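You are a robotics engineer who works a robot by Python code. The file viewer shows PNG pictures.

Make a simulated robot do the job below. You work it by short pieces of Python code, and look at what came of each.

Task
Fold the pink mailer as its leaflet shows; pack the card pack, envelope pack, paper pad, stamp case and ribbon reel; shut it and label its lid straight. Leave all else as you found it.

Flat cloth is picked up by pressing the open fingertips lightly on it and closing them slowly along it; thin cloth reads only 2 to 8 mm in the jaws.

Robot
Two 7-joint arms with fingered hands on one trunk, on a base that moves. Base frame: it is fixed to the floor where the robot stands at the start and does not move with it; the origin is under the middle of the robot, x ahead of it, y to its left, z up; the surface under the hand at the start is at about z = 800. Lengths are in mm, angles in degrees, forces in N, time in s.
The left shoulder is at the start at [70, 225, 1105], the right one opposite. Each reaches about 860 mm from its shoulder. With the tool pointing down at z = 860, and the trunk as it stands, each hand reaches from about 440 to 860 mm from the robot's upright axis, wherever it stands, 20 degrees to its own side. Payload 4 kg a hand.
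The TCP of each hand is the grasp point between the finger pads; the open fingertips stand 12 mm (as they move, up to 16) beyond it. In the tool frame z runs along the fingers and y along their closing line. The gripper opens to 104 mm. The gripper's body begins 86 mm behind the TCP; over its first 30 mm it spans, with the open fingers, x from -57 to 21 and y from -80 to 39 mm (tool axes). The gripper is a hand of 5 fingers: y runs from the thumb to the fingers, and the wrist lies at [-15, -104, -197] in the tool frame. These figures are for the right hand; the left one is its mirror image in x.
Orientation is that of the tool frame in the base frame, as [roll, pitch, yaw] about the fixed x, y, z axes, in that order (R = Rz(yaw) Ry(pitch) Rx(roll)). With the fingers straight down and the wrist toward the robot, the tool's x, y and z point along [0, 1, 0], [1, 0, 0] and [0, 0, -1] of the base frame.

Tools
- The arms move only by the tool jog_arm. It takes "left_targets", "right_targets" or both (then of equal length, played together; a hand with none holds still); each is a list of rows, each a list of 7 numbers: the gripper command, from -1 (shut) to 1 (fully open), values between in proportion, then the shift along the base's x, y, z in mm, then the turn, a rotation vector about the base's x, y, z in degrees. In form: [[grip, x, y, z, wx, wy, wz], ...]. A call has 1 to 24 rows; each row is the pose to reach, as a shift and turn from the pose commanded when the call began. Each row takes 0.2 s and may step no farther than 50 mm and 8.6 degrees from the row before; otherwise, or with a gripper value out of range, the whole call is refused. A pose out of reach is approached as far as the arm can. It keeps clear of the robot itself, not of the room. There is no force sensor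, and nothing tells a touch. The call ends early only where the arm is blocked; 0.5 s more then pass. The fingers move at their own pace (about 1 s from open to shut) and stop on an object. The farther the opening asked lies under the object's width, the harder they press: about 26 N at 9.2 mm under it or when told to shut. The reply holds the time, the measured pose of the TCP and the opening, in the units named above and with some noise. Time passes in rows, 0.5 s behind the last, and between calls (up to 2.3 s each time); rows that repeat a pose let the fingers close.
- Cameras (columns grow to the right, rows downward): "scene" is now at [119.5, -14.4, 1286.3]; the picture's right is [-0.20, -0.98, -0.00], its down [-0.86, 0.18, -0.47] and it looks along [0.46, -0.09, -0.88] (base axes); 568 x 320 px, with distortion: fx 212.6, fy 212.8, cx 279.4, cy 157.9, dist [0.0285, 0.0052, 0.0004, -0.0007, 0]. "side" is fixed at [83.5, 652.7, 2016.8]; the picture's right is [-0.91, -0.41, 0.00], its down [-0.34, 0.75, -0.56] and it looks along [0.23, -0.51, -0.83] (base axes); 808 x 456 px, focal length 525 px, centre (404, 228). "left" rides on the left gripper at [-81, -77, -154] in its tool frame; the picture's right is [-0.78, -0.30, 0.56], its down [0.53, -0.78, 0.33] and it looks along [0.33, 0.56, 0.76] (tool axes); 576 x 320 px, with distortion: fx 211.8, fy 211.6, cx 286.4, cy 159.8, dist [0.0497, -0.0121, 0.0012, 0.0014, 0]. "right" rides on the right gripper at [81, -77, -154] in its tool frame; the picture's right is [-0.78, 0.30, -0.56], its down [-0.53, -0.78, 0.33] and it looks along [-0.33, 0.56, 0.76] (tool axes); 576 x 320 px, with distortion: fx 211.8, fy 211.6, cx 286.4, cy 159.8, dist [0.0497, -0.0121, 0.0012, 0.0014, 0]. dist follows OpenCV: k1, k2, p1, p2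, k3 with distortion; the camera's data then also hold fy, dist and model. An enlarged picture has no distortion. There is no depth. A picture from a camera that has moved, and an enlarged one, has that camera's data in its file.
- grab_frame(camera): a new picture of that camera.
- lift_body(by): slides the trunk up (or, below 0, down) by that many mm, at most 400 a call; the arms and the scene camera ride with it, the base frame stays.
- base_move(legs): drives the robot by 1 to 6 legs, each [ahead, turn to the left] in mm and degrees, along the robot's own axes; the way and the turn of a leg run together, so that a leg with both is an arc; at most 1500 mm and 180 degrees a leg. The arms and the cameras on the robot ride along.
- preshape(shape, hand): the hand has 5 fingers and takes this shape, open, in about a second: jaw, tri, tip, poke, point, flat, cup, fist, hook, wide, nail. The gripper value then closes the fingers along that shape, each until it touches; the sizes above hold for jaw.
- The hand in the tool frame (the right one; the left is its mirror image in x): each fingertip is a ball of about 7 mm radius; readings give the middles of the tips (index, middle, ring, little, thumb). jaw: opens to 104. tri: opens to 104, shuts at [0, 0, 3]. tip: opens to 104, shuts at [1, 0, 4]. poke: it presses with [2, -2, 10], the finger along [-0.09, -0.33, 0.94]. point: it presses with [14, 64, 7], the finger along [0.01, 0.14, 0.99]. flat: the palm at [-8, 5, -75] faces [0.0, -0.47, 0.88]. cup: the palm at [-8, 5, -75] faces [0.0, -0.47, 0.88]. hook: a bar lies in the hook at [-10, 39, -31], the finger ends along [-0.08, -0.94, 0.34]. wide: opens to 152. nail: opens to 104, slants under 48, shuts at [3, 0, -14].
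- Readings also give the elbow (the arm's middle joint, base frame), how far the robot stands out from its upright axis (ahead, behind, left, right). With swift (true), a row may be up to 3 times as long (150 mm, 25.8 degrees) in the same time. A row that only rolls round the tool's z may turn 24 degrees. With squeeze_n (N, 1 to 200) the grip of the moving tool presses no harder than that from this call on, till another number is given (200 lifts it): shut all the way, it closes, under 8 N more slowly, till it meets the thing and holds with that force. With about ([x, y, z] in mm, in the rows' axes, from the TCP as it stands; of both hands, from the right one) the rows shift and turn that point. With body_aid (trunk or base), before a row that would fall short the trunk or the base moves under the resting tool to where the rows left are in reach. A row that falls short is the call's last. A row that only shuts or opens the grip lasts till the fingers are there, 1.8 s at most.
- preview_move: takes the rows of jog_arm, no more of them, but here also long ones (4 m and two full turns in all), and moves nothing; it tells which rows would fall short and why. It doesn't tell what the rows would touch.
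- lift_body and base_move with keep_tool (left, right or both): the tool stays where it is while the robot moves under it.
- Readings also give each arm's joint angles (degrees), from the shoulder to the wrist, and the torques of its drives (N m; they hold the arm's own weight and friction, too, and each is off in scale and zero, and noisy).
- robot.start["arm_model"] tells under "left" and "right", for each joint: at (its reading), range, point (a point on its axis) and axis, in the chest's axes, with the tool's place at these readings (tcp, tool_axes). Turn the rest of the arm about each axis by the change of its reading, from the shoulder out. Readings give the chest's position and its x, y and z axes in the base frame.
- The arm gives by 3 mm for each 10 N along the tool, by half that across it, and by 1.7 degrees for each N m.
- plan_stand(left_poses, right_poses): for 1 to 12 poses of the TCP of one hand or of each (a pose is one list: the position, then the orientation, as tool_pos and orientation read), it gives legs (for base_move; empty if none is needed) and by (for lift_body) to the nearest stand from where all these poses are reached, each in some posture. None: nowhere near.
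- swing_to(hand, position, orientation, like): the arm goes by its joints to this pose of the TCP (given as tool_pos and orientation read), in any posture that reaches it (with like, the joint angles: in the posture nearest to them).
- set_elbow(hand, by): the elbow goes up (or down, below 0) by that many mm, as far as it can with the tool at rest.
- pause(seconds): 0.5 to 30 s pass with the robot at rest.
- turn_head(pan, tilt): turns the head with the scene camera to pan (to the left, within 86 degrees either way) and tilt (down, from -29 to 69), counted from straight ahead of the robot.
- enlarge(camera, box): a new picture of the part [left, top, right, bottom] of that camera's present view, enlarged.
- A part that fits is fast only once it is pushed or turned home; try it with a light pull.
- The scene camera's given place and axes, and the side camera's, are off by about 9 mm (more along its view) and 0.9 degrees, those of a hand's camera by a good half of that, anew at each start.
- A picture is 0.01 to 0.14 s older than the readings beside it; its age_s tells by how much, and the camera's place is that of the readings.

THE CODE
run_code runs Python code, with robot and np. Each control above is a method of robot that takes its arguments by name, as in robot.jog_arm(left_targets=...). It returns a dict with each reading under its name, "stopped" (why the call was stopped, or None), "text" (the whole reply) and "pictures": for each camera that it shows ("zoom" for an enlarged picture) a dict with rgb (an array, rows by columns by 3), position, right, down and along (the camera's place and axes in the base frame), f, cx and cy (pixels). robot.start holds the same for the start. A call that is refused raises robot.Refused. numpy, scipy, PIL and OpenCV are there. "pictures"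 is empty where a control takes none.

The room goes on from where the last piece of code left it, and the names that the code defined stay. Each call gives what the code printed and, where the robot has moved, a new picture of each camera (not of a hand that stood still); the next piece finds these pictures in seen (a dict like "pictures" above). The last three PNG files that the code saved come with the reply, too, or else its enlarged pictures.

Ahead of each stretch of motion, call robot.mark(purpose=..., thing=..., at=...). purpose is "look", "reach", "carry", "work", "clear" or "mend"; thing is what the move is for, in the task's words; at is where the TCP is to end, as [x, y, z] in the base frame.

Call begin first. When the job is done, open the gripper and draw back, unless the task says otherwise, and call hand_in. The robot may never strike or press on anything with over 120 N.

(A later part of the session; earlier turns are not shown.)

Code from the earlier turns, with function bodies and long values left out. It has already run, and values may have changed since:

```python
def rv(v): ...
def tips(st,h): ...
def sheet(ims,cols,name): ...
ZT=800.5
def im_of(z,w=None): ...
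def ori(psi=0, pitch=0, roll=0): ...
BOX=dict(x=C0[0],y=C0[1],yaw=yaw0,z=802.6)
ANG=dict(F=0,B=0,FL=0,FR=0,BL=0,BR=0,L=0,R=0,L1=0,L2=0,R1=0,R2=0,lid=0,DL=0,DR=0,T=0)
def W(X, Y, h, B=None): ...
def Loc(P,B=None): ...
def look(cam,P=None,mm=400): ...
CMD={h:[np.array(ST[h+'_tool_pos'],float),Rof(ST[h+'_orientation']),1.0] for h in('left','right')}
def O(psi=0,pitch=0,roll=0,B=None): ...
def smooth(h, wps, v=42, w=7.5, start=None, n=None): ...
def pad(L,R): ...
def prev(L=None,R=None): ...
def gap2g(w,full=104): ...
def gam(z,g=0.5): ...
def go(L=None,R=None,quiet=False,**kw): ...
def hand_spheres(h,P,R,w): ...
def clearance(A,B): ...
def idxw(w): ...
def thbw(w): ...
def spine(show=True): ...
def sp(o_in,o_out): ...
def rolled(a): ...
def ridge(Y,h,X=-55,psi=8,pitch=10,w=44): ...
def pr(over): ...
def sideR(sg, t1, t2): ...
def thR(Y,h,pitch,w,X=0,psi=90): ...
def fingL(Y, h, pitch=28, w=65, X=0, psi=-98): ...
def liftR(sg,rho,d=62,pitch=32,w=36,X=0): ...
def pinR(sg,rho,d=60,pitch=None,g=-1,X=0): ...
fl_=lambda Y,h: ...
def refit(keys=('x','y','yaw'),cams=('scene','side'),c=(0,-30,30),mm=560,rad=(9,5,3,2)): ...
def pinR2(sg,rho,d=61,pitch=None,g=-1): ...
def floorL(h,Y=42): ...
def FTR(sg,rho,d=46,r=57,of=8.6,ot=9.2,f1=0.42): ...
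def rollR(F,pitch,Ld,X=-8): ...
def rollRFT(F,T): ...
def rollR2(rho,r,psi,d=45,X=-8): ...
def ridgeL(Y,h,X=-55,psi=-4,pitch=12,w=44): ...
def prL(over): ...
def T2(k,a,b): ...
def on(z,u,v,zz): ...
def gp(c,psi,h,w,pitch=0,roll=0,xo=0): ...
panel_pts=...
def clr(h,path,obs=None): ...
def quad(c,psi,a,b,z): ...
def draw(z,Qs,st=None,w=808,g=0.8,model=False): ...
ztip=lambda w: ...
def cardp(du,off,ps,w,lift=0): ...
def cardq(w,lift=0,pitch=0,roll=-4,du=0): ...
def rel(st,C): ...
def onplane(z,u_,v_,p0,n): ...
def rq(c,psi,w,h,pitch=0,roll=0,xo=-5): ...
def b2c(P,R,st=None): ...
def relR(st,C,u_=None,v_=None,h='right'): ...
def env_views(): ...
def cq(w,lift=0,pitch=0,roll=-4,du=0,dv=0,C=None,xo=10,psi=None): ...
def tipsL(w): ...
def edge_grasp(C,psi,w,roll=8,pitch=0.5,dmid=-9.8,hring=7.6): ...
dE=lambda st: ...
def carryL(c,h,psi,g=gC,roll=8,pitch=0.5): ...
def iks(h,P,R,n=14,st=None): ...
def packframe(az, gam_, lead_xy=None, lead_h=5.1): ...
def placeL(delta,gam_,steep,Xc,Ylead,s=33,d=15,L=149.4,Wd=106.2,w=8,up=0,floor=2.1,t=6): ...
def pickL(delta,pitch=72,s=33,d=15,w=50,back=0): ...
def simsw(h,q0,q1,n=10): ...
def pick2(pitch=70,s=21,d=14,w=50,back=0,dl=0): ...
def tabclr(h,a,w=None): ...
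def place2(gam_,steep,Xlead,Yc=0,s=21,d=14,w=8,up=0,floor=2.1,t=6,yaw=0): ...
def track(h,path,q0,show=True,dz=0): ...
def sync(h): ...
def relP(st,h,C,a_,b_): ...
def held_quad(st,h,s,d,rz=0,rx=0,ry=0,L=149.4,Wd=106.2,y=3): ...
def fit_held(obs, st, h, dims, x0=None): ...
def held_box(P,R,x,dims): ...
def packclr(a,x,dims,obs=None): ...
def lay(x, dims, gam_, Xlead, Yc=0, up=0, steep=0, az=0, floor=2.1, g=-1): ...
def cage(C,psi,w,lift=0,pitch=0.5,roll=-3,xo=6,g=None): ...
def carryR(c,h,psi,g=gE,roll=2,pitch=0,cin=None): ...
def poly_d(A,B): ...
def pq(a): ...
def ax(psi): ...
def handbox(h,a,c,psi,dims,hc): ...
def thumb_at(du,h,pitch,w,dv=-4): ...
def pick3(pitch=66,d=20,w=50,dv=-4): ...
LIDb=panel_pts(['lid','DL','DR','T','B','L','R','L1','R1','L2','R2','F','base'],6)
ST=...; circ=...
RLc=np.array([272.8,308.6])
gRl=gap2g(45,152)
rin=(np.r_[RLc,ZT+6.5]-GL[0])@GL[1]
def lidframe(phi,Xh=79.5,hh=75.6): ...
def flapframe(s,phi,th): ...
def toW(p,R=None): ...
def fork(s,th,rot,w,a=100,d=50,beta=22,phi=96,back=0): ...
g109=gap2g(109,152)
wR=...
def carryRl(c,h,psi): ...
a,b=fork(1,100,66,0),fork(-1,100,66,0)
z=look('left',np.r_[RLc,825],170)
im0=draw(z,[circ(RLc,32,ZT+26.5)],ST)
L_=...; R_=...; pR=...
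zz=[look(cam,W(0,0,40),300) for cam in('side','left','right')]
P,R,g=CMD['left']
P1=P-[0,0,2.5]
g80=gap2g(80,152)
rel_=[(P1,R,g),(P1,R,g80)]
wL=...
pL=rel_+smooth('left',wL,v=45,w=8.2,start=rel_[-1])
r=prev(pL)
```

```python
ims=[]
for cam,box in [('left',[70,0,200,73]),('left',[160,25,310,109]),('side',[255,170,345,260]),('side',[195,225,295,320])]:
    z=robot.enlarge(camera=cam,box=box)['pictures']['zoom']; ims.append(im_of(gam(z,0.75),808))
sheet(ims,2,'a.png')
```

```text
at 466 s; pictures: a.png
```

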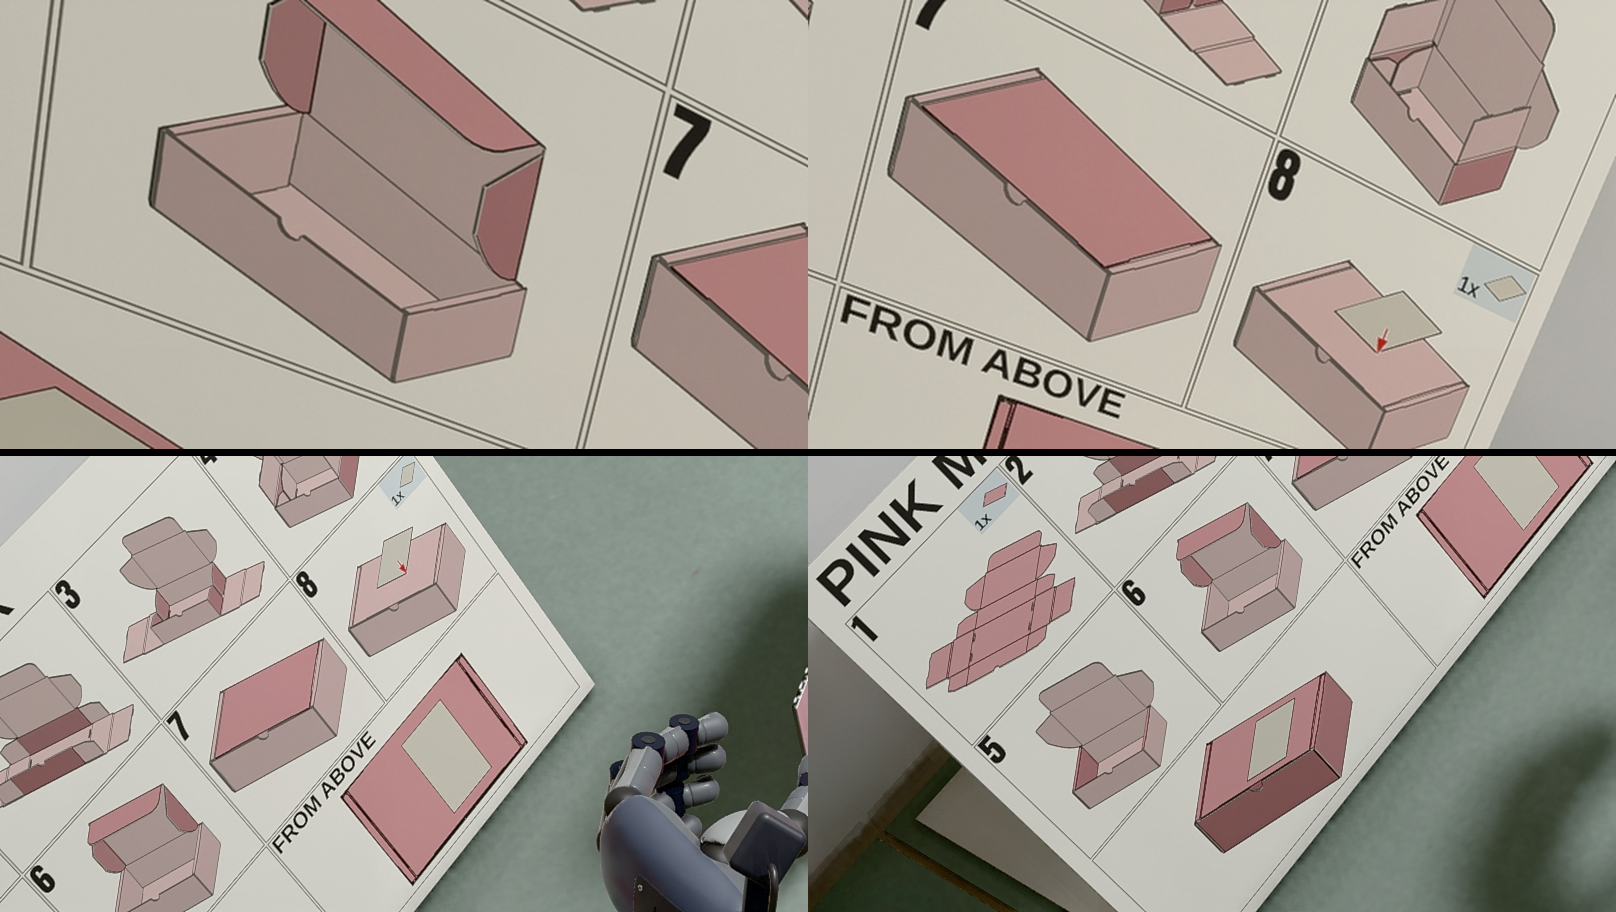

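```python
HX=[81.7,75.4]
def lidframe(phi,Xh=None,hh=None):
    f=np.radians(phi); return np.array([HX[0] if Xh is None else Xh,0,HX[1] if hh is None else hh]),np.array([-np.cos(f),0,np.sin(f)]),np.array([-np.sin(f),0,-np.cos(f)])
LIDb=panel_pts(['lid','DL','DR','T','B','L','R','L1','R1','F'],6)
def fk_(s,th,rot,w,**k): return fork(s,th,rot,w,phi=95.6,**k)
app={s:[tuple(fk_(s,0,0,w,back=bk)) for w,bk in((36,28),(28,8),(22,0))] for s in(1,-1)}
TH=[(3,7),(9,14.5),(17,22),(27,29.5),(38,37),(50,44),(62,51),(75,57),(88,62),(98,66),(104,68)]
arc={s:[tuple(fk_(s,th,ro,0)) for th,ro in TH] for s in(1,-1)}
print(clr('left',app[1],LIDb),clr('right',app[-1],LIDb))
print([clearance(hand_spheres('left',a[0],a[1],2),hand_spheres('right',b[0],b[1],2))[0] for a,b in zip(arc[1],arc[-1])])
r=prev(app[1]+arc[1],app[-1]+arc[-1])
```

```text
[17.9, 12.5, 9.4] [15.8, 10.1, 7.5]
[np.float64(290.6), np.float64(288.6), np.float64(283.4), np.float64(274.9), np.float64(262.8), np.float64(246.7), np.float64(223.1), np.float64(176.0), np.float64(125.2), np.float64(77.5), np.float64(52.1)]
every row is in reach
left fingertips at the last pose, as now bent (base frame): [[411.0, -41.0, 983.0], [403.0, -38.0, 968.0], [393.0, -34.0, 955.0], [376.0, -27.0, 948.0], [389.0, -91.0, 980.0]]
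right fingertips at the last pose, as now bent (base frame): [[417.0, -275.0, 984.0], [410.0, -278.0, 969.0], [400.0, -283.0, 957.0], [385.0, -291.0, 949.0], [391.0, -224.0, 981.0]]
at 466 s; pictures: scene, side
```

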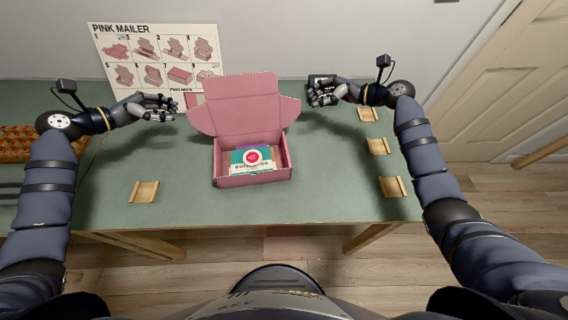

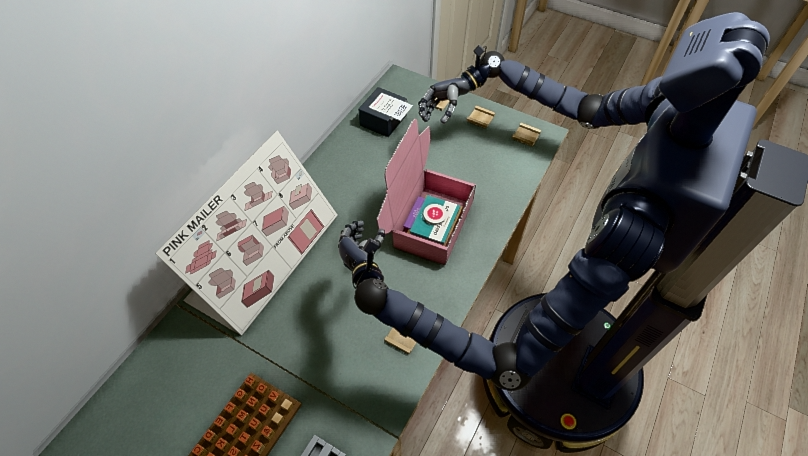

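```python
robot.mark(purpose='reach',thing='lid dust flaps',at=app[1][-1][0].tolist())
go(app[1]+[tuple(fk_(1,0,0,0))]*2,app[-1]+[tuple(fk_(-1,0,0,0))]*2,squeeze_n=12)
ims=[draw(look(cam,ST[h+'_tool_pos'],200),[],ST,model=True) for cam,h in(('left','left'),('right','right'))]+[draw(look(cam,W(40,0,140),520),[],ST,model=True) for cam in('scene','side')]
sheet(ims,2,'a.png')
```

```text
left loc [ 91.  157.4 175.5] err [-0.5 -0.4 -0.5] dang 0.1 gap 0.3 wide q [12, 33, 3, 94, 84, -58, 29] elb [-307.  373.  172.]
   index [ 96.5 152.1 178.1] middle [ 95.4 157.2 164.9] thumb [ 83.  154.1 175.3]
right loc [  92.5 -159.1  176.6] err [ 0.9 -1.3  0.6] dang 0.2 gap 0.0 wide q [32, 21, -20, 80, 81, -58, 26] elb [-307. -373.  181.]
   index [  98.2 -153.4  179.4] middle [  97.7 -159.7  164.6] thumb [  85.1 -156.4  176.6]
t 469.0 chest [-154.3, -180.4, 1237.6] stopped None
at 469 s; pictures: scene, right, left, side, a.png
```

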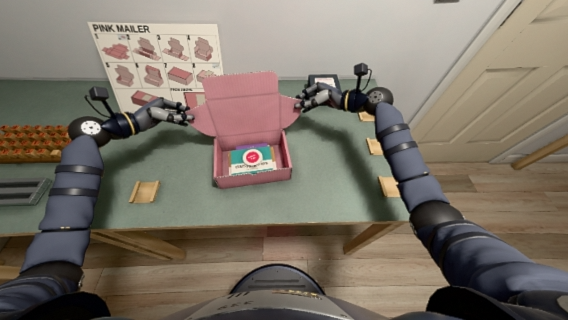

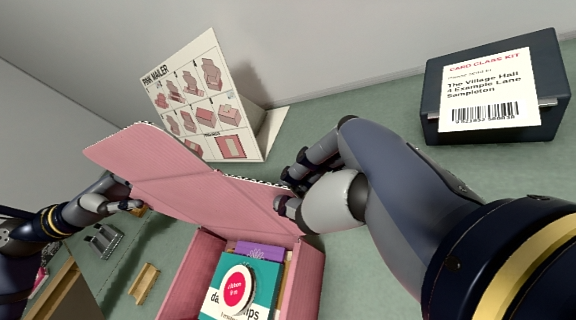

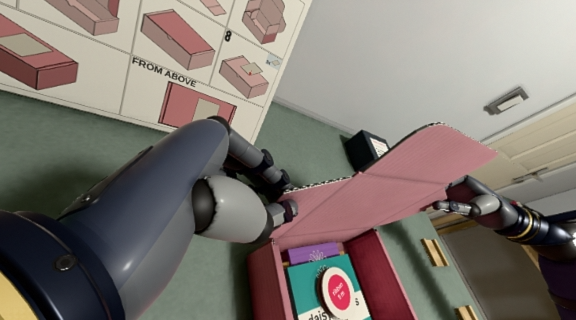

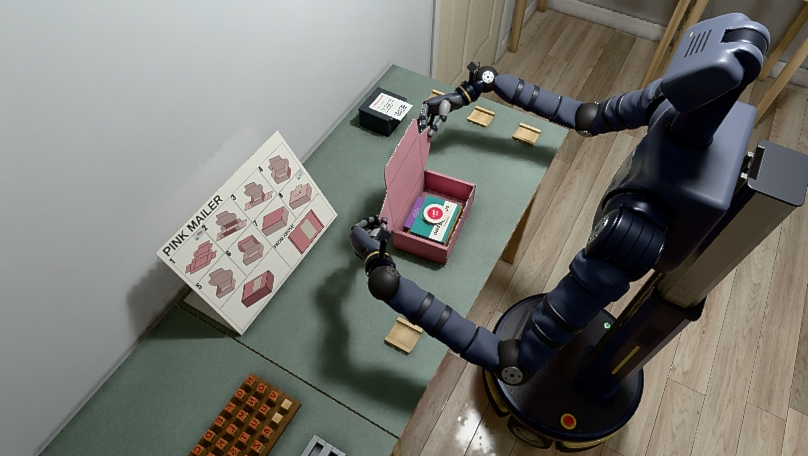

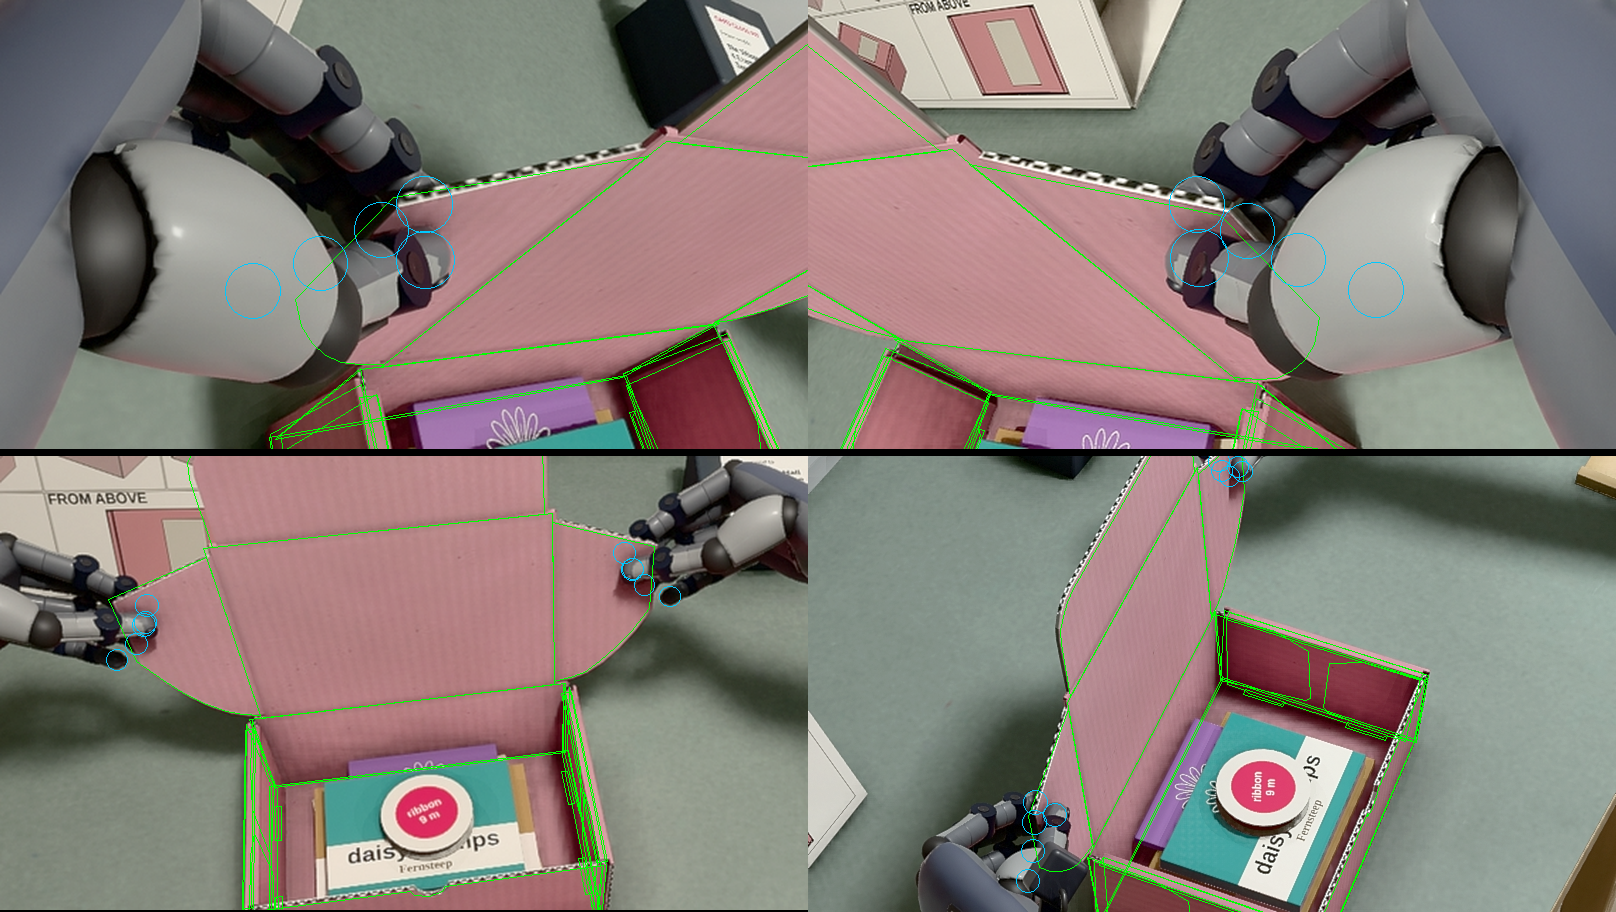

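```python
robot.mark(purpose='work',thing='lid dust flaps',at=arc[1][-1][0].tolist())
go(arc[1],arc[-1],squeeze_n=12)
ANG['DL']=102; ANG['DR']=102
ims=[draw(look(cam,ST[h+'_tool_pos'],260),[],ST,model=True) for cam,h in(('left','left'),('right','right'))]+[draw(look(cam,W(40,0,140),520),[],ST,model=True) for cam in('scene','side')]
sheet(ims,2,'a.png')
```

```text
left loc [ 39.9  98.  181.9] err [-0.8  4.1  0.9] dang 1.2 gap 0.3 wide q [-4, -8, -16, 125, -49, -65, 108] elb [-422.  157.  110.]
   index [ 47.7 101.3 184.2] middle [ 40.1 102.9 169.6] thumb [ 39.9  88.4 182.9]
right loc [  39.6 -100.8  182.8] err [-1.1 -6.8  1.8] dang 1.0 gap 0.3 wide q [9, -4, -38, 112, -45, -72, 117] elb [-403. -211.  114.]
   index [  49.6 -105.8  185.1] middle [  40.2 -107.5  171.4] thumb [ 40.  -92.7 183.9]
t 471.7 chest [-155.5, -182.0, 1236.7] stopped None
at 472 s; pictures: scene, right, left, side, a.png
```

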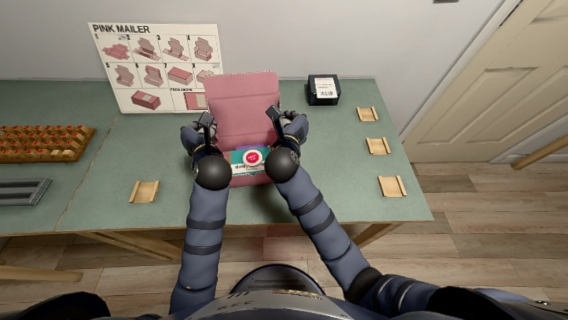

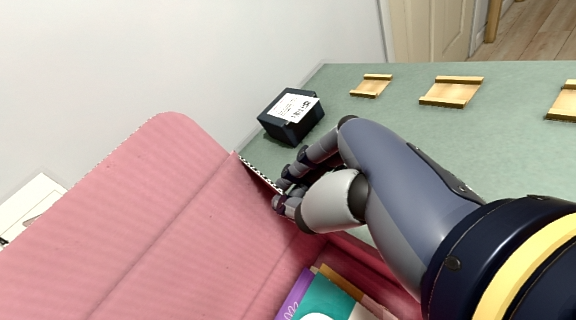

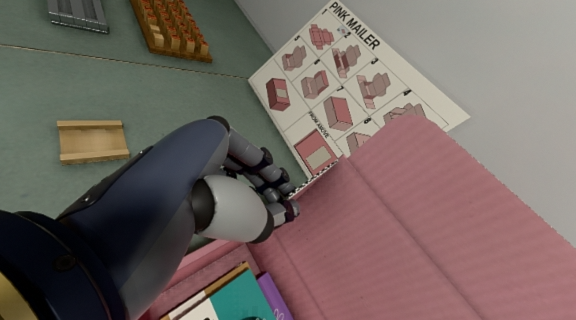

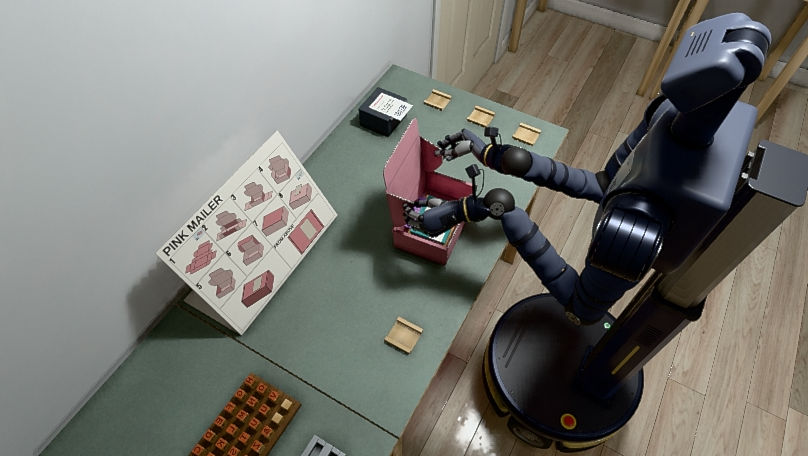

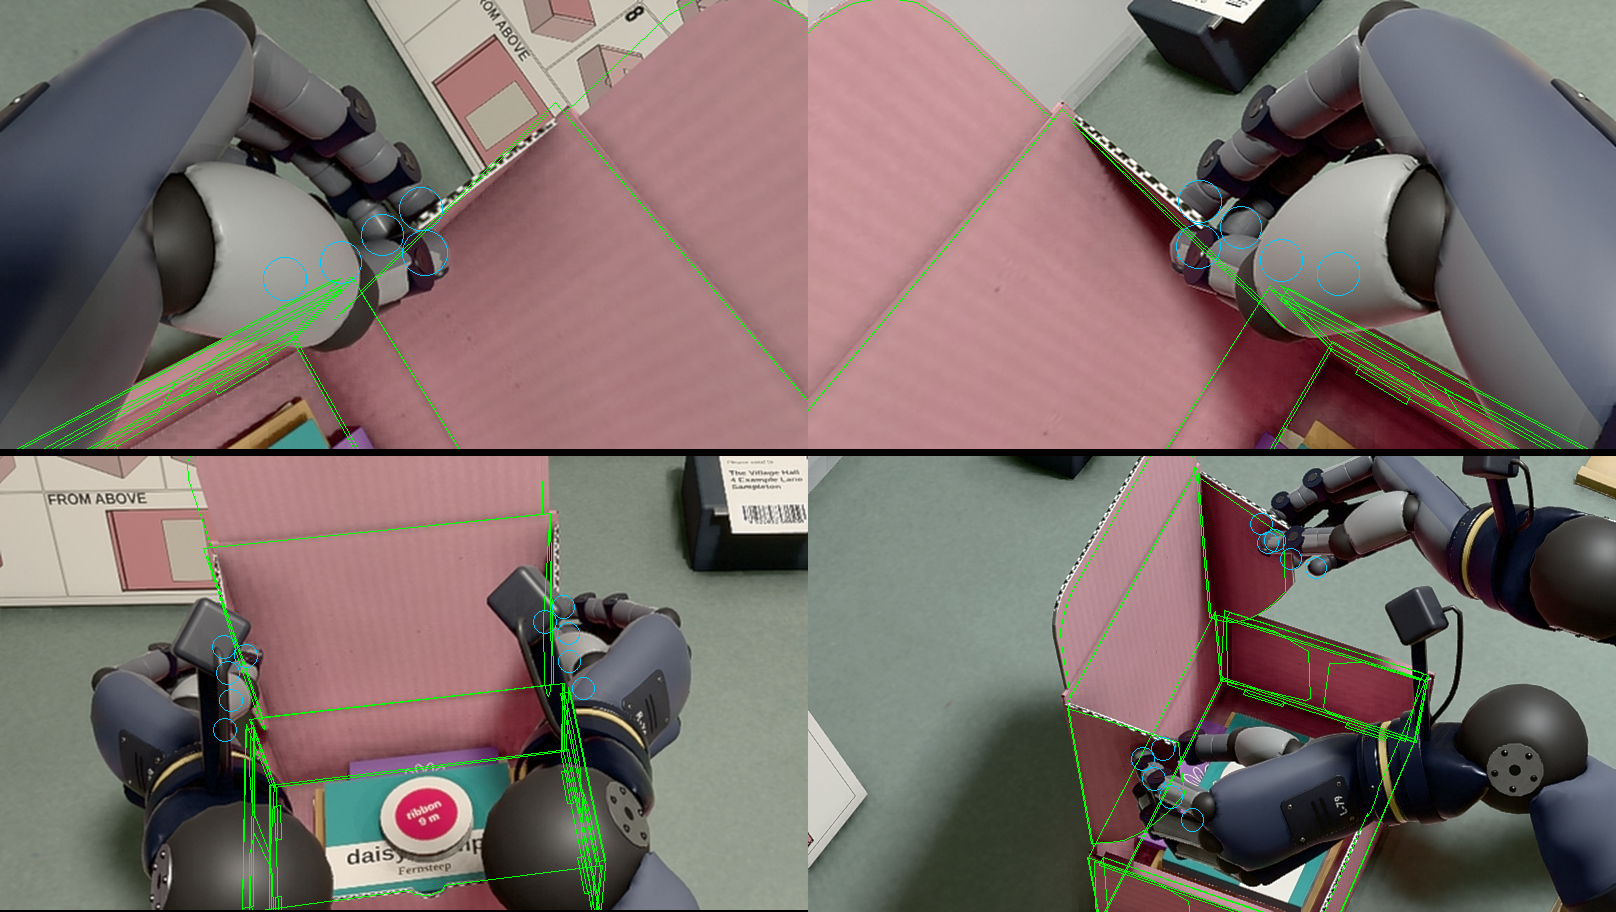

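```python
def tuckframe(phi,th):
    H,ea,ni=lidframe(phi); t=np.radians(th)
    return H+144.7*ea,np.cos(t)*ea+np.sin(t)*ni,-np.cos(t)*ni+np.sin(t)*ea
def tfork(s,th,rot,w,Y=10,t=51,beta=0,phi=95.6,back=0):
    o,et,_=tuckframe(phi,th); _,ht,hn=tuckframe(phi,rot); b=np.radians(beta)
    z=-(np.cos(b)*ht+np.sin(b)*np.array([0,s,0.])); R=np.c_[np.cross(hn,z),hn,z]
    P,R=toW(o+t*et+[0,s*Y,0]-R@[0,0,3+back],R); return [P,R,gap2g(w,152) if w>0 else -1]
ANG['DL']=52; ANG['DR']=52
LIDb=panel_pts(['lid','DL','DR','T','B','L','R','L1','R1','F'],6); WALLS=panel_pts(['DL','DR','B','L','R','L1','R1','F'],6)
TT=[(0,12),(8,19),(18,26),(28,34),(38,42),(48,50),(58,57),(69,65),(80,73),(91,80),(102,88),(113,96),(124,104)]
rel={s:[tuple(fk_(s,th,ro,w,back=bk)) for th,ro,w,bk in((96,63,10,0),(82,56,22,0),(68,49,32,4),(58,42,40,22),(54,35,44,48))] for s in(1,-1)}
for h,s in(('right',-1),('left',1)):
  for beta in(0,25):
    pre=tfork(s,0,12,36,beta=beta,back=40,Y=20)
    via=[W(25,s*150,275),O(s*15,12,-s*(45)),gap2g(40,152)]
    path=smooth(h,[via,pre],start=rel[s][-1],w=8.2)+[tuple(tfork(s,0,12,24,beta=beta,Y=20))]+[tuple(tfork(s,a_,b_,0,beta=beta,Y=20)) for a_,b_ in TT[1:]]
    o=track(h,rel[s]+path,ST[h+'_joint angles'],False)
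    print(h,beta,len(path),'minmargin',round(min(x[2] for x in o)),'maxerr',round(max(x[1] for x in o),1),'maxstep',round(max(np.abs(b[0]-a[0]).max() for a,b in zip(o,o[1:]))),[o[i][0].round().astype(int).tolist() for i in(-13,-7,-1)],clr(h,path[-3:],WALLS),tabclr(h,path[-1]))
    r=prev(*( (rel[1],rel[-1]+path) if s==-1 else (rel[1]+path,rel[-1]) ))
```

```text
right 0 23 minmargin 21 maxerr 0.0 maxstep 16 [[81, 7, -74, 86, 40, -86, 65], [65, 15, -92, 111, -24, -88, 89], [38, 7, -87, 70, -100, -86, 122]] [62.3, 29.1, -1.6] (21.1, 59)
every row is in reach
left fingertips at the last pose, as now bent (base frame): [[387.0, 13.0, 1002.0], [381.0, 17.0, 988.0], [371.0, 24.0, 976.0], [359.0, 36.0, 967.0], [373.0, 6.0, 1001.0]]
right fingertips at the last pose, as now bent (base frame): [[408.0, -172.0, 1004.0], [408.0, -189.0, 1003.0], [404.0, -205.0, 997.0], [394.0, -220.0, 997.0], [409.0, -176.0, 989.0]]
right 25 22 minmargin 21 maxerr 0.0 maxstep 27 [[65, 15, -57, 93, 41, -72, 63], [38, 23, -62, 114, -27, -46, 81], [38, 17, -81, 74, -118, -68, 149]] [44.8, 12.7, -20.9] (24.7, 59)
every row is in reach
left fingertips at the last pose, as now bent (base frame): [[387.0, 13.0, 1002.0], [381.0, 17.0, 988.0], [371.0, 24.0, 976.0], [359.0, 36.0, 967.0], [373.0, 6.0, 1001.0]]
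right fingertips at the last pose, as now bent (base frame): [[406.0, -171.0, 1004.0], [413.0, -187.0, 1004.0], [416.0, -204.0, 999.0], [413.0, -222.0, 999.0], [408.0, -176.0, 989.0]]
left 0 23 minmargin 10 maxerr 0.0 maxstep 17 [[75, 31, -67, 104, 39, -94, 69], [58, 35, -86, 125, -28, -96, 88], [29, 25, -76, 85, -102, -89, 116]] [62.3, 29.1, -1.6] (21.1, 59)
every row is in reach
left fingertips at the last pose, as now bent (base frame): [[408.0, -143.0, 1001.0], [408.0, -127.0, 1000.0], [403.0, -111.0, 996.0], [392.0, -97.0, 993.0], [409.0, -140.0, 986.0]]
right fingertips at the last pose, as now bent (base frame): [[399.0, -330.0, 1004.0], [393.0, -336.0, 989.0], [381.0, -342.0, 977.0], [373.0, -356.0, 968.0], [384.0, -325.0, 1002.0]]
left 25 22 minmargin 10 maxerr 0.0 maxstep 21 [[55, 37, -44, 110, 40, -78, 67], [24, 41, -48, 127, -31, -51, 86], [23, 34, -64, 88, -120, -69, 144]] [44.8, 12.7, -20.9] (24.7, 59)
every row is in reach
left fingertips at the last pose, as now bent (base frame): [[406.0, -143.0, 1000.0], [413.0, -128.0, 1000.0], [415.0, -112.0, 998.0], [411.0, -94.0, 996.0], [409.0, -140.0, 986.0]]
right fingertips at the last pose, as now bent (base frame): [[399.0, -330.0, 1004.0], [393.0, -336.0, 989.0], [381.0, -342.0, 977.0], [373.0, -356.0, 968.0], [384.0, -325.0, 1002.0]]
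at 472 s; pictures: scene, side
```

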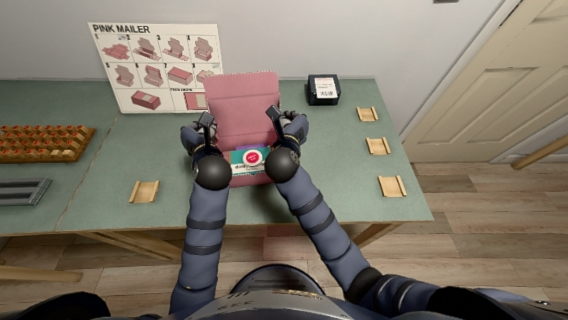

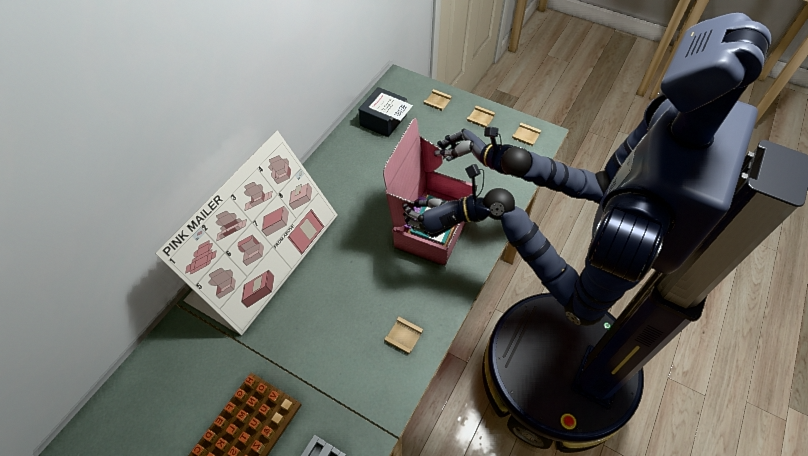

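```python
def straddle(s,phi,Yt,at=100,dn=38,psi=28,lean=25,follow=1.0,up=0,nidx=9.5,phi0=95.6):
    # thumb ball at (Yt, -dn, at) in the lid's frame, index ball nidx behind the lid
    H,ea,ni=lidframe(phi)
    R=rv([0,-(phi0-phi)*follow+(phi0-90),0])@ori(-s*psi,0,-s*lean)
    m=np.array([-s,1,1.])
    for w in np.arange(10,110,0.25):
        v_=R@(idxw(w)*m-thbw(w)*m)
        if v_@(-ni)>=dn+nidx: break
    p=H+(at+up)*ea+dn*ni+[0,s*Yt,0]-R@(thbw(w)*m)
    P,Rw=toW(p,R); return [P,Rw,gap2g(w,152)]
def lidpts(phi,dl,t,keys=('lid','DL','DR','T')):
    old=dict(ANG); ANG['lid']=180-phi-ANG['B']; ANG['DL']=ANG['DR']=dl; ANG['T']=t
    out=panel_pts(list(keys),5); ANG.update(old); return out
for Yt,dl in((152,52),(130,70),(110,95)):
    a=straddle(1,95.6,Yt); S=hand_spheres('left',a[0],a[1],(a[2]+1)*76)
    print(Yt,round((a[2]+1)*76),[ (k,clearance(S,lidpts(95.6,dl,60,(k,)))[:2]) for k in('lid','DL','T')],[Loc(q).round().tolist() for q in S[[0,8,16,32],:3]])
TT=[(8,19),(18,26),(28,34),(38,42),(48,50),(58,57),(69,65),(80,73),(91,80),(102,87),(112,93),(121,97)]
pre=tfork(-1,0,12,36,back=36,Y=20)
via=[W(25,-150,280),O(-15,12,45),gap2g(40,152)]
pR=rel[-1]+smooth('right',[via,[W(70,-60,318),O(-4,9,14),None],pre],start=rel[-1][-1],w=8.2)
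sb=straddle(1,95.6,190,up=25)
pL=rel[1]+smooth('left',[[W(25,205,215),O(5,0,-48),gap2g(44,152)],sb],start=rel[1][-1],w=8.2)
ALL=panel_pts(['lid','DL','DR','T','B','L','R','F'],6)
print(len(pL),len(pR),clr('left',pL[4:],ALL),clr('right',pR[4:],ALL))
arcT=[tuple(tfork(-1,a_,b_,0,Y=20)) for a_,b_ in TT]
print(clr('right',arcT,WALLS)); SL=hand_spheres('left',sb[0],sb[1],45); print([clearance(hand_spheres('right',a[0],a[1],2),SL)[0] for a in arcT])
r=prev(pL,pR+[tuple(tfork(-1,0,12,24,Y=20))]+arcT)
```

```text
152 42 [('lid', (np.float64(9.6), 0)), ('DL', (np.float64(5.1), 32)), ('T', (np.float64(28.2), 2))] [[102.0, 120.0, 175.0], [108.0, 134.0, 167.0], [115.0, 148.0, 164.0], [54.0, 152.0, 178.0]]
130 42 [('lid', (np.float64(2.0), 0)), ('DL', (np.float64(1.8), 32)), ('T', (np.float64(17.0), 3))] [[102.0, 98.0, 175.0], [108.0, 112.0, 167.0], [115.0, 126.0, 164.0], [54.0, 130.0, 178.0]]
110 42 [('lid', (np.float64(2.0), 0)), ('DL', (np.float64(-0.4), 32)), ('T', (np.float64(15.3), 3))] [[102.0, 78.0, 175.0], [108.0, 92.0, 167.0], [115.0, 106.0, 164.0], [54.0, 110.0, 178.0]]
15 15 [30.2, 38.5, 47.5, 52.9, 53.7, 51.1, 47.5, 44.4, 42.5, 40.7, 38.6] [30.2, 37.7, 46.7, 57.5, 64.6, 54.5, 39.2, 27.0, 19.7, 18.0, 19.1]
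[76.3, 76.0, 75.7, 75.2, 74.7, 73.9, 73.0, 70.9, 68.5, 65.4, 39.1, 20.1]
[np.float64(102.2), np.float64(111.0), np.float64(124.9), np.float64(142.3), np.float64(162.1), np.float64(170.7), np.float64(170.1), np.float64(169.3), np.float64(168.3), np.float64(167.2), np.float64(166.1), np.float64(165.0)]
every row is in reach
left fingertips at the last pose, as now bent (base frame): [[437.0, 12.0, 1001.0], [442.0, 26.0, 994.0], [446.0, 42.0, 991.0], [454.0, 59.0, 994.0], [425.0, 22.0, 1002.0]]
right fingertips at the last pose, as now bent (base frame): [[408.0, -172.0, 1006.0], [408.0, -189.0, 1005.0], [404.0, -205.0, 1000.0], [393.0, -220.0, 1001.0], [407.0, -176.0, 991.0]]
at 472 s; pictures: scene, side
```

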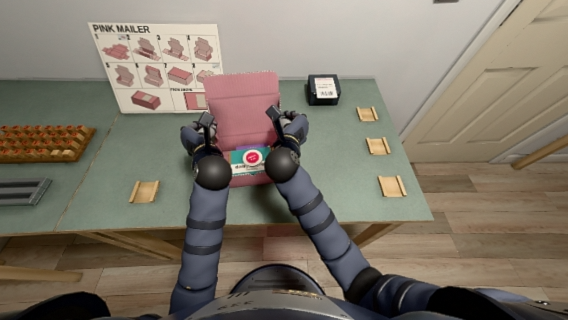

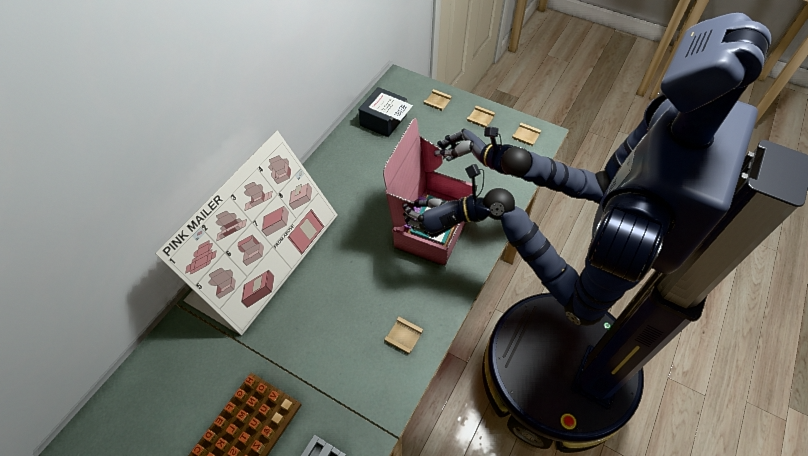

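```python
robot.mark(purpose='reach',thing='lid tuck flap',at=tfork(-1,0,12,24,Y=20)[0].tolist())
go(pL,pR)
zs=refit(('x','y','yaw','lid','B','DL','DR','T'),c=(20,0,130),mm=620,rad=(14,8,4,2))
sheet([draw(z,[],ST,model=True) for z in zs]+[draw(look(cam,W(80,0,200),400),[],ST,model=True) for cam in('left','right')],2,'a.png')
```

```text
left loc [ 84.3 177.8 201.8] err [ 1.8  0.1 -1.6] dang 0.2 gap 43.3 wide q [44, 53, -33, 90, 86, -72, 10] elb [-218.  437.  303.]
   index [106.1 158.  198.5] middle [112.5 171.5 190.7] thumb [ 57.3 190.6 201.5]
right loc [ 94.  -18.  310.2] err [-2.5  2.   1.3] dang 0.2 gap 35.7 wide q [79, 5, -66, 87, 37, -93, 60] elb [-155. -295.  382.]
   index [119.6 -12.9 308.5] middle [119.3 -29.7 308.9] thumb [ 68.1 -17.6 304.1]
t 476.1 chest [-153.3, -179.3, 1238.7] stopped None
n [200, 253] med 0.38
{'x': 355.1, 'y': -158.9, 'yaw': 1.1, 'lid': 0.9, 'B': 83.8, 'DL': 51.2, 'DR': 48.0, 'T': 0.8}
at 476 s; pictures: scene, right, left, side, a.png
```

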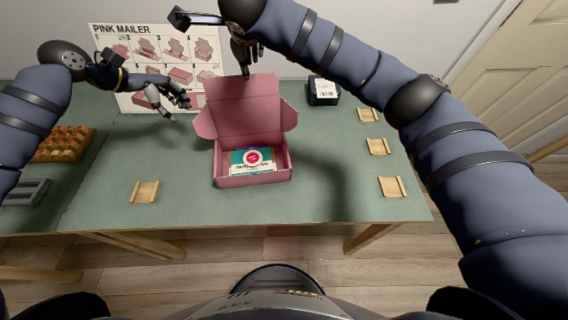

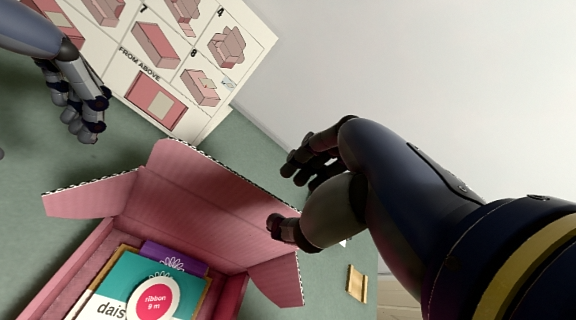

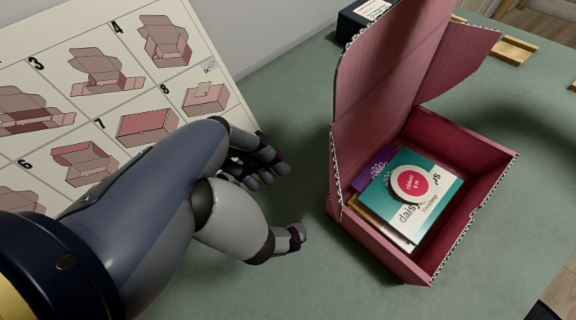

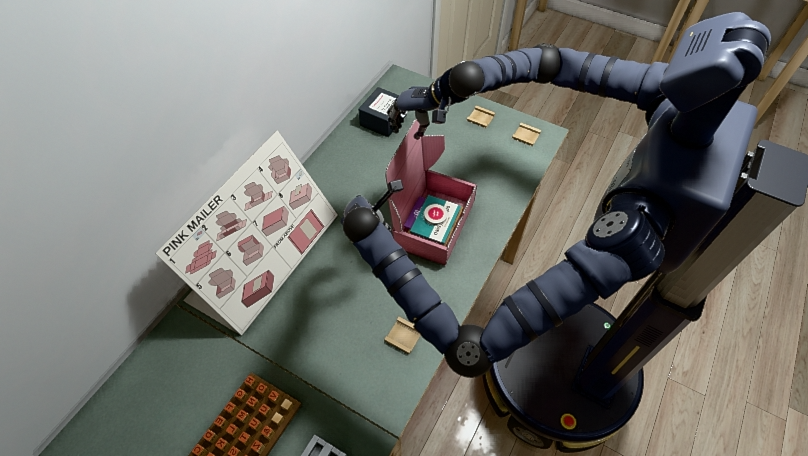

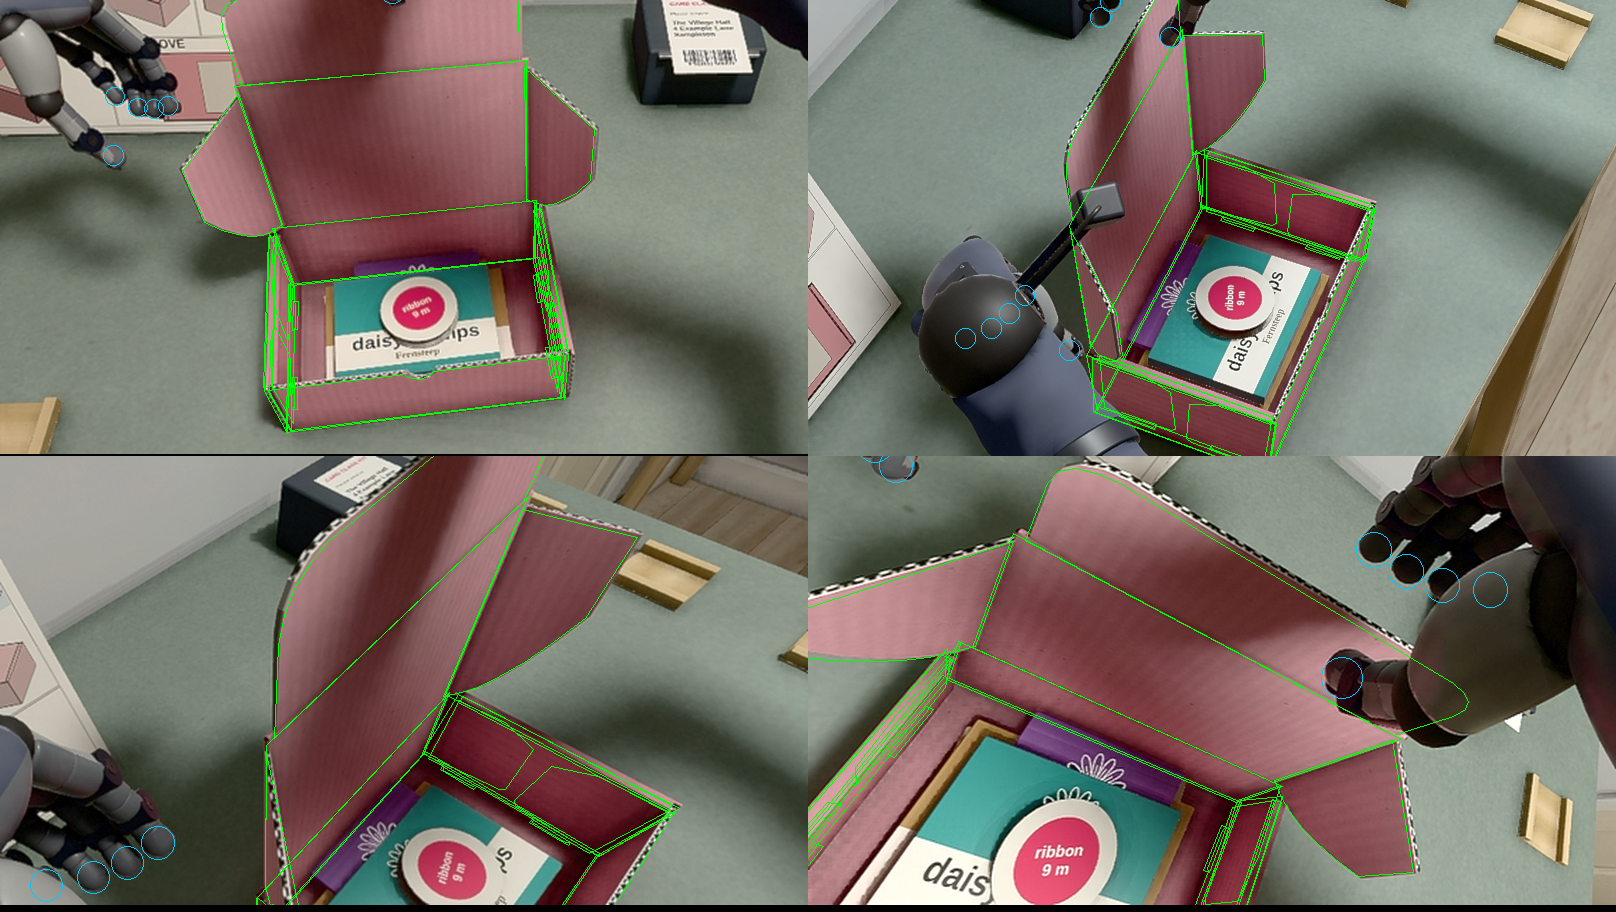

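```python
HX=[82.4,75.4]
tf=lambda th,ro,w,**k: tuple(tfork(-1,th,ro,w,Y=20,phi=95.3,**k))
robot.mark(purpose='reach',thing='lid tuck flap',at=tf(0,12,0)[0].tolist())
go(None,[tf(0,11,30,back=14),tf(0,10,20),tf(1,10,0),tf(1,10,0)],quiet=True,squeeze_n=11)
print(ST['right_finger_gap'],[Loc(q).round(1).tolist() for q in tips(ST,'right')])
z=look('right',ST['right_tool_pos'],200); im0=draw(z,[],ST,model=True)
arcT=[tf(a_,b_,0) for a_,b_ in [(7,17.5)]+TT[1:]]; arcT[1]=tf(17,25,0)
r=prev(None,arcT)
if not any('short' in k for k in r):
    robot.mark(purpose='work',thing='lid tuck flap',at=arcT[-1][0].tolist())
    go(None,arcT)
    ANG['T']=119
    sheet([im0,draw(look('right',ST['right_tool_pos'],300),[],ST,model=True)]+[draw(look(cam,W(20,0,140),520),[],ST,model=True) for cam in('left','side')],2,'a.png')
```

```text
0.6 [[101.2, -15.2, 272.1], [102.5, -30.9, 272.6], [102.5, -46.6, 274.6], [101.4, -62.8, 286.8], [87.9, -20.1, 270.8]]
every row is in reach
right fingertips at the last pose, as now bent (base frame): [[404.0, -174.0, 1002.0], [405.0, -190.0, 1003.0], [402.0, -206.0, 1003.0], [390.0, -222.0, 1003.0], [405.0, -179.0, 988.0]]
Traceback (most recent call last):
  File "code269", line 11, in <module>
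    go(None,arcT)
    ~~^^^^^^^^^^^
  File "code24", line 5, in go
    ok=_go(L,R,quiet,**kw); LOG.append({k:v for k,v in ST.items() if k not in('pictures','text')}); return ok
  File "code17", line 49, in go
    r=robot.jog_arm(**a,**kw); ST=r
Refused: row 3 steps farther than a row can; nothing moved
at 479 s; pictures: scene, right, side, 1905_zoom.png
```

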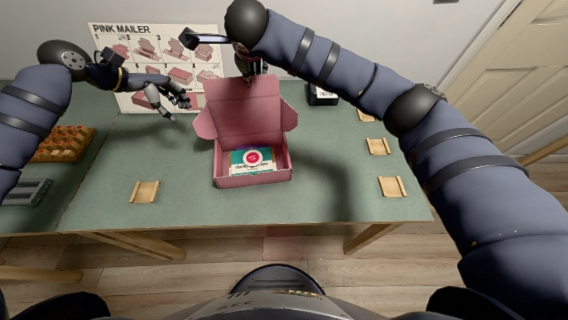

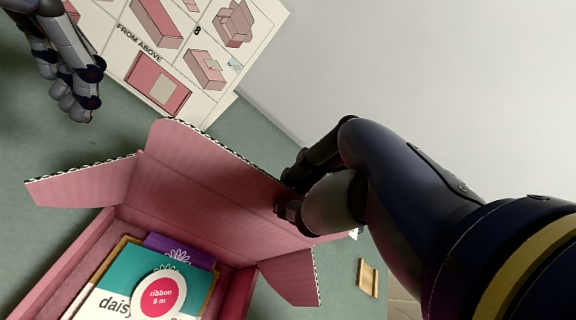

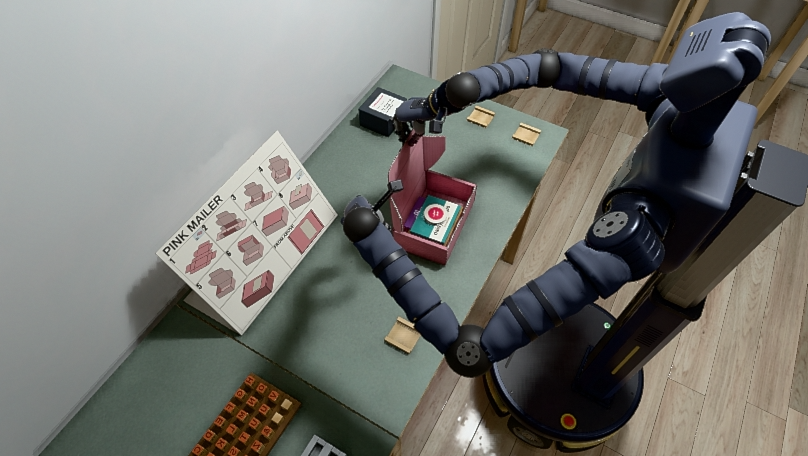

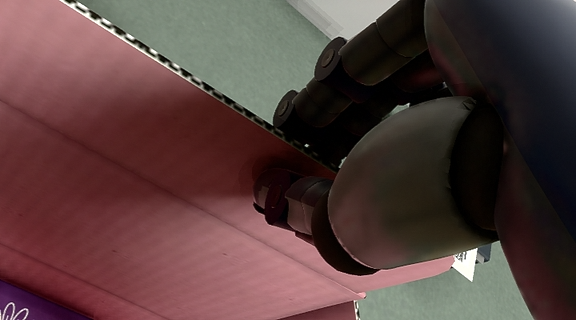

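```python
TT=[(8,18),(17,26),(27,34),(37,42),(47,50),(58,58),(69,66),(80,74),(91,81),(102,88),(113,94),(122,97)]
arcT=[tf(a_,b_,0) for a_,b_ in TT]
go(None,arcT)
ANG['T']=119
sheet([draw(look('right',ST['right_tool_pos'],300),[],ST,model=True)]+[draw(look(cam,W(20,0,140),520),[],ST,model=True) for cam in('left','side','scene')],2,'a.png')
```

```text
left loc [ 81.9 178.1 202.4] err [ 0.1 -0.9 -1. ] dang 0.3 gap 43.3 wide q [44, 53, -33, 90, 86, -72, 10] elb [-223.  435.  303.]
   index [104.  158.6 199.1] middle [110.3 172.2 191.3] thumb [ 54.8 190.5 202. ]
right loc [ 44.2 -21.2 201.4] err [-3.  -1.2  4.9] dang 0.5 gap 0.3 wide q [50, 8, -105, 80, -79, -95, 116] elb [-221. -304.  221.]
   index [ 48.1 -15.9 207. ] middle [ 47.  -32.1 207.7] thumb [ 47.8 -21.4 192.1]
t 481.7 chest [-155.5, -181.1, 1238.0] stopped None
at 482 s; pictures: scene, right, side, a.png
```

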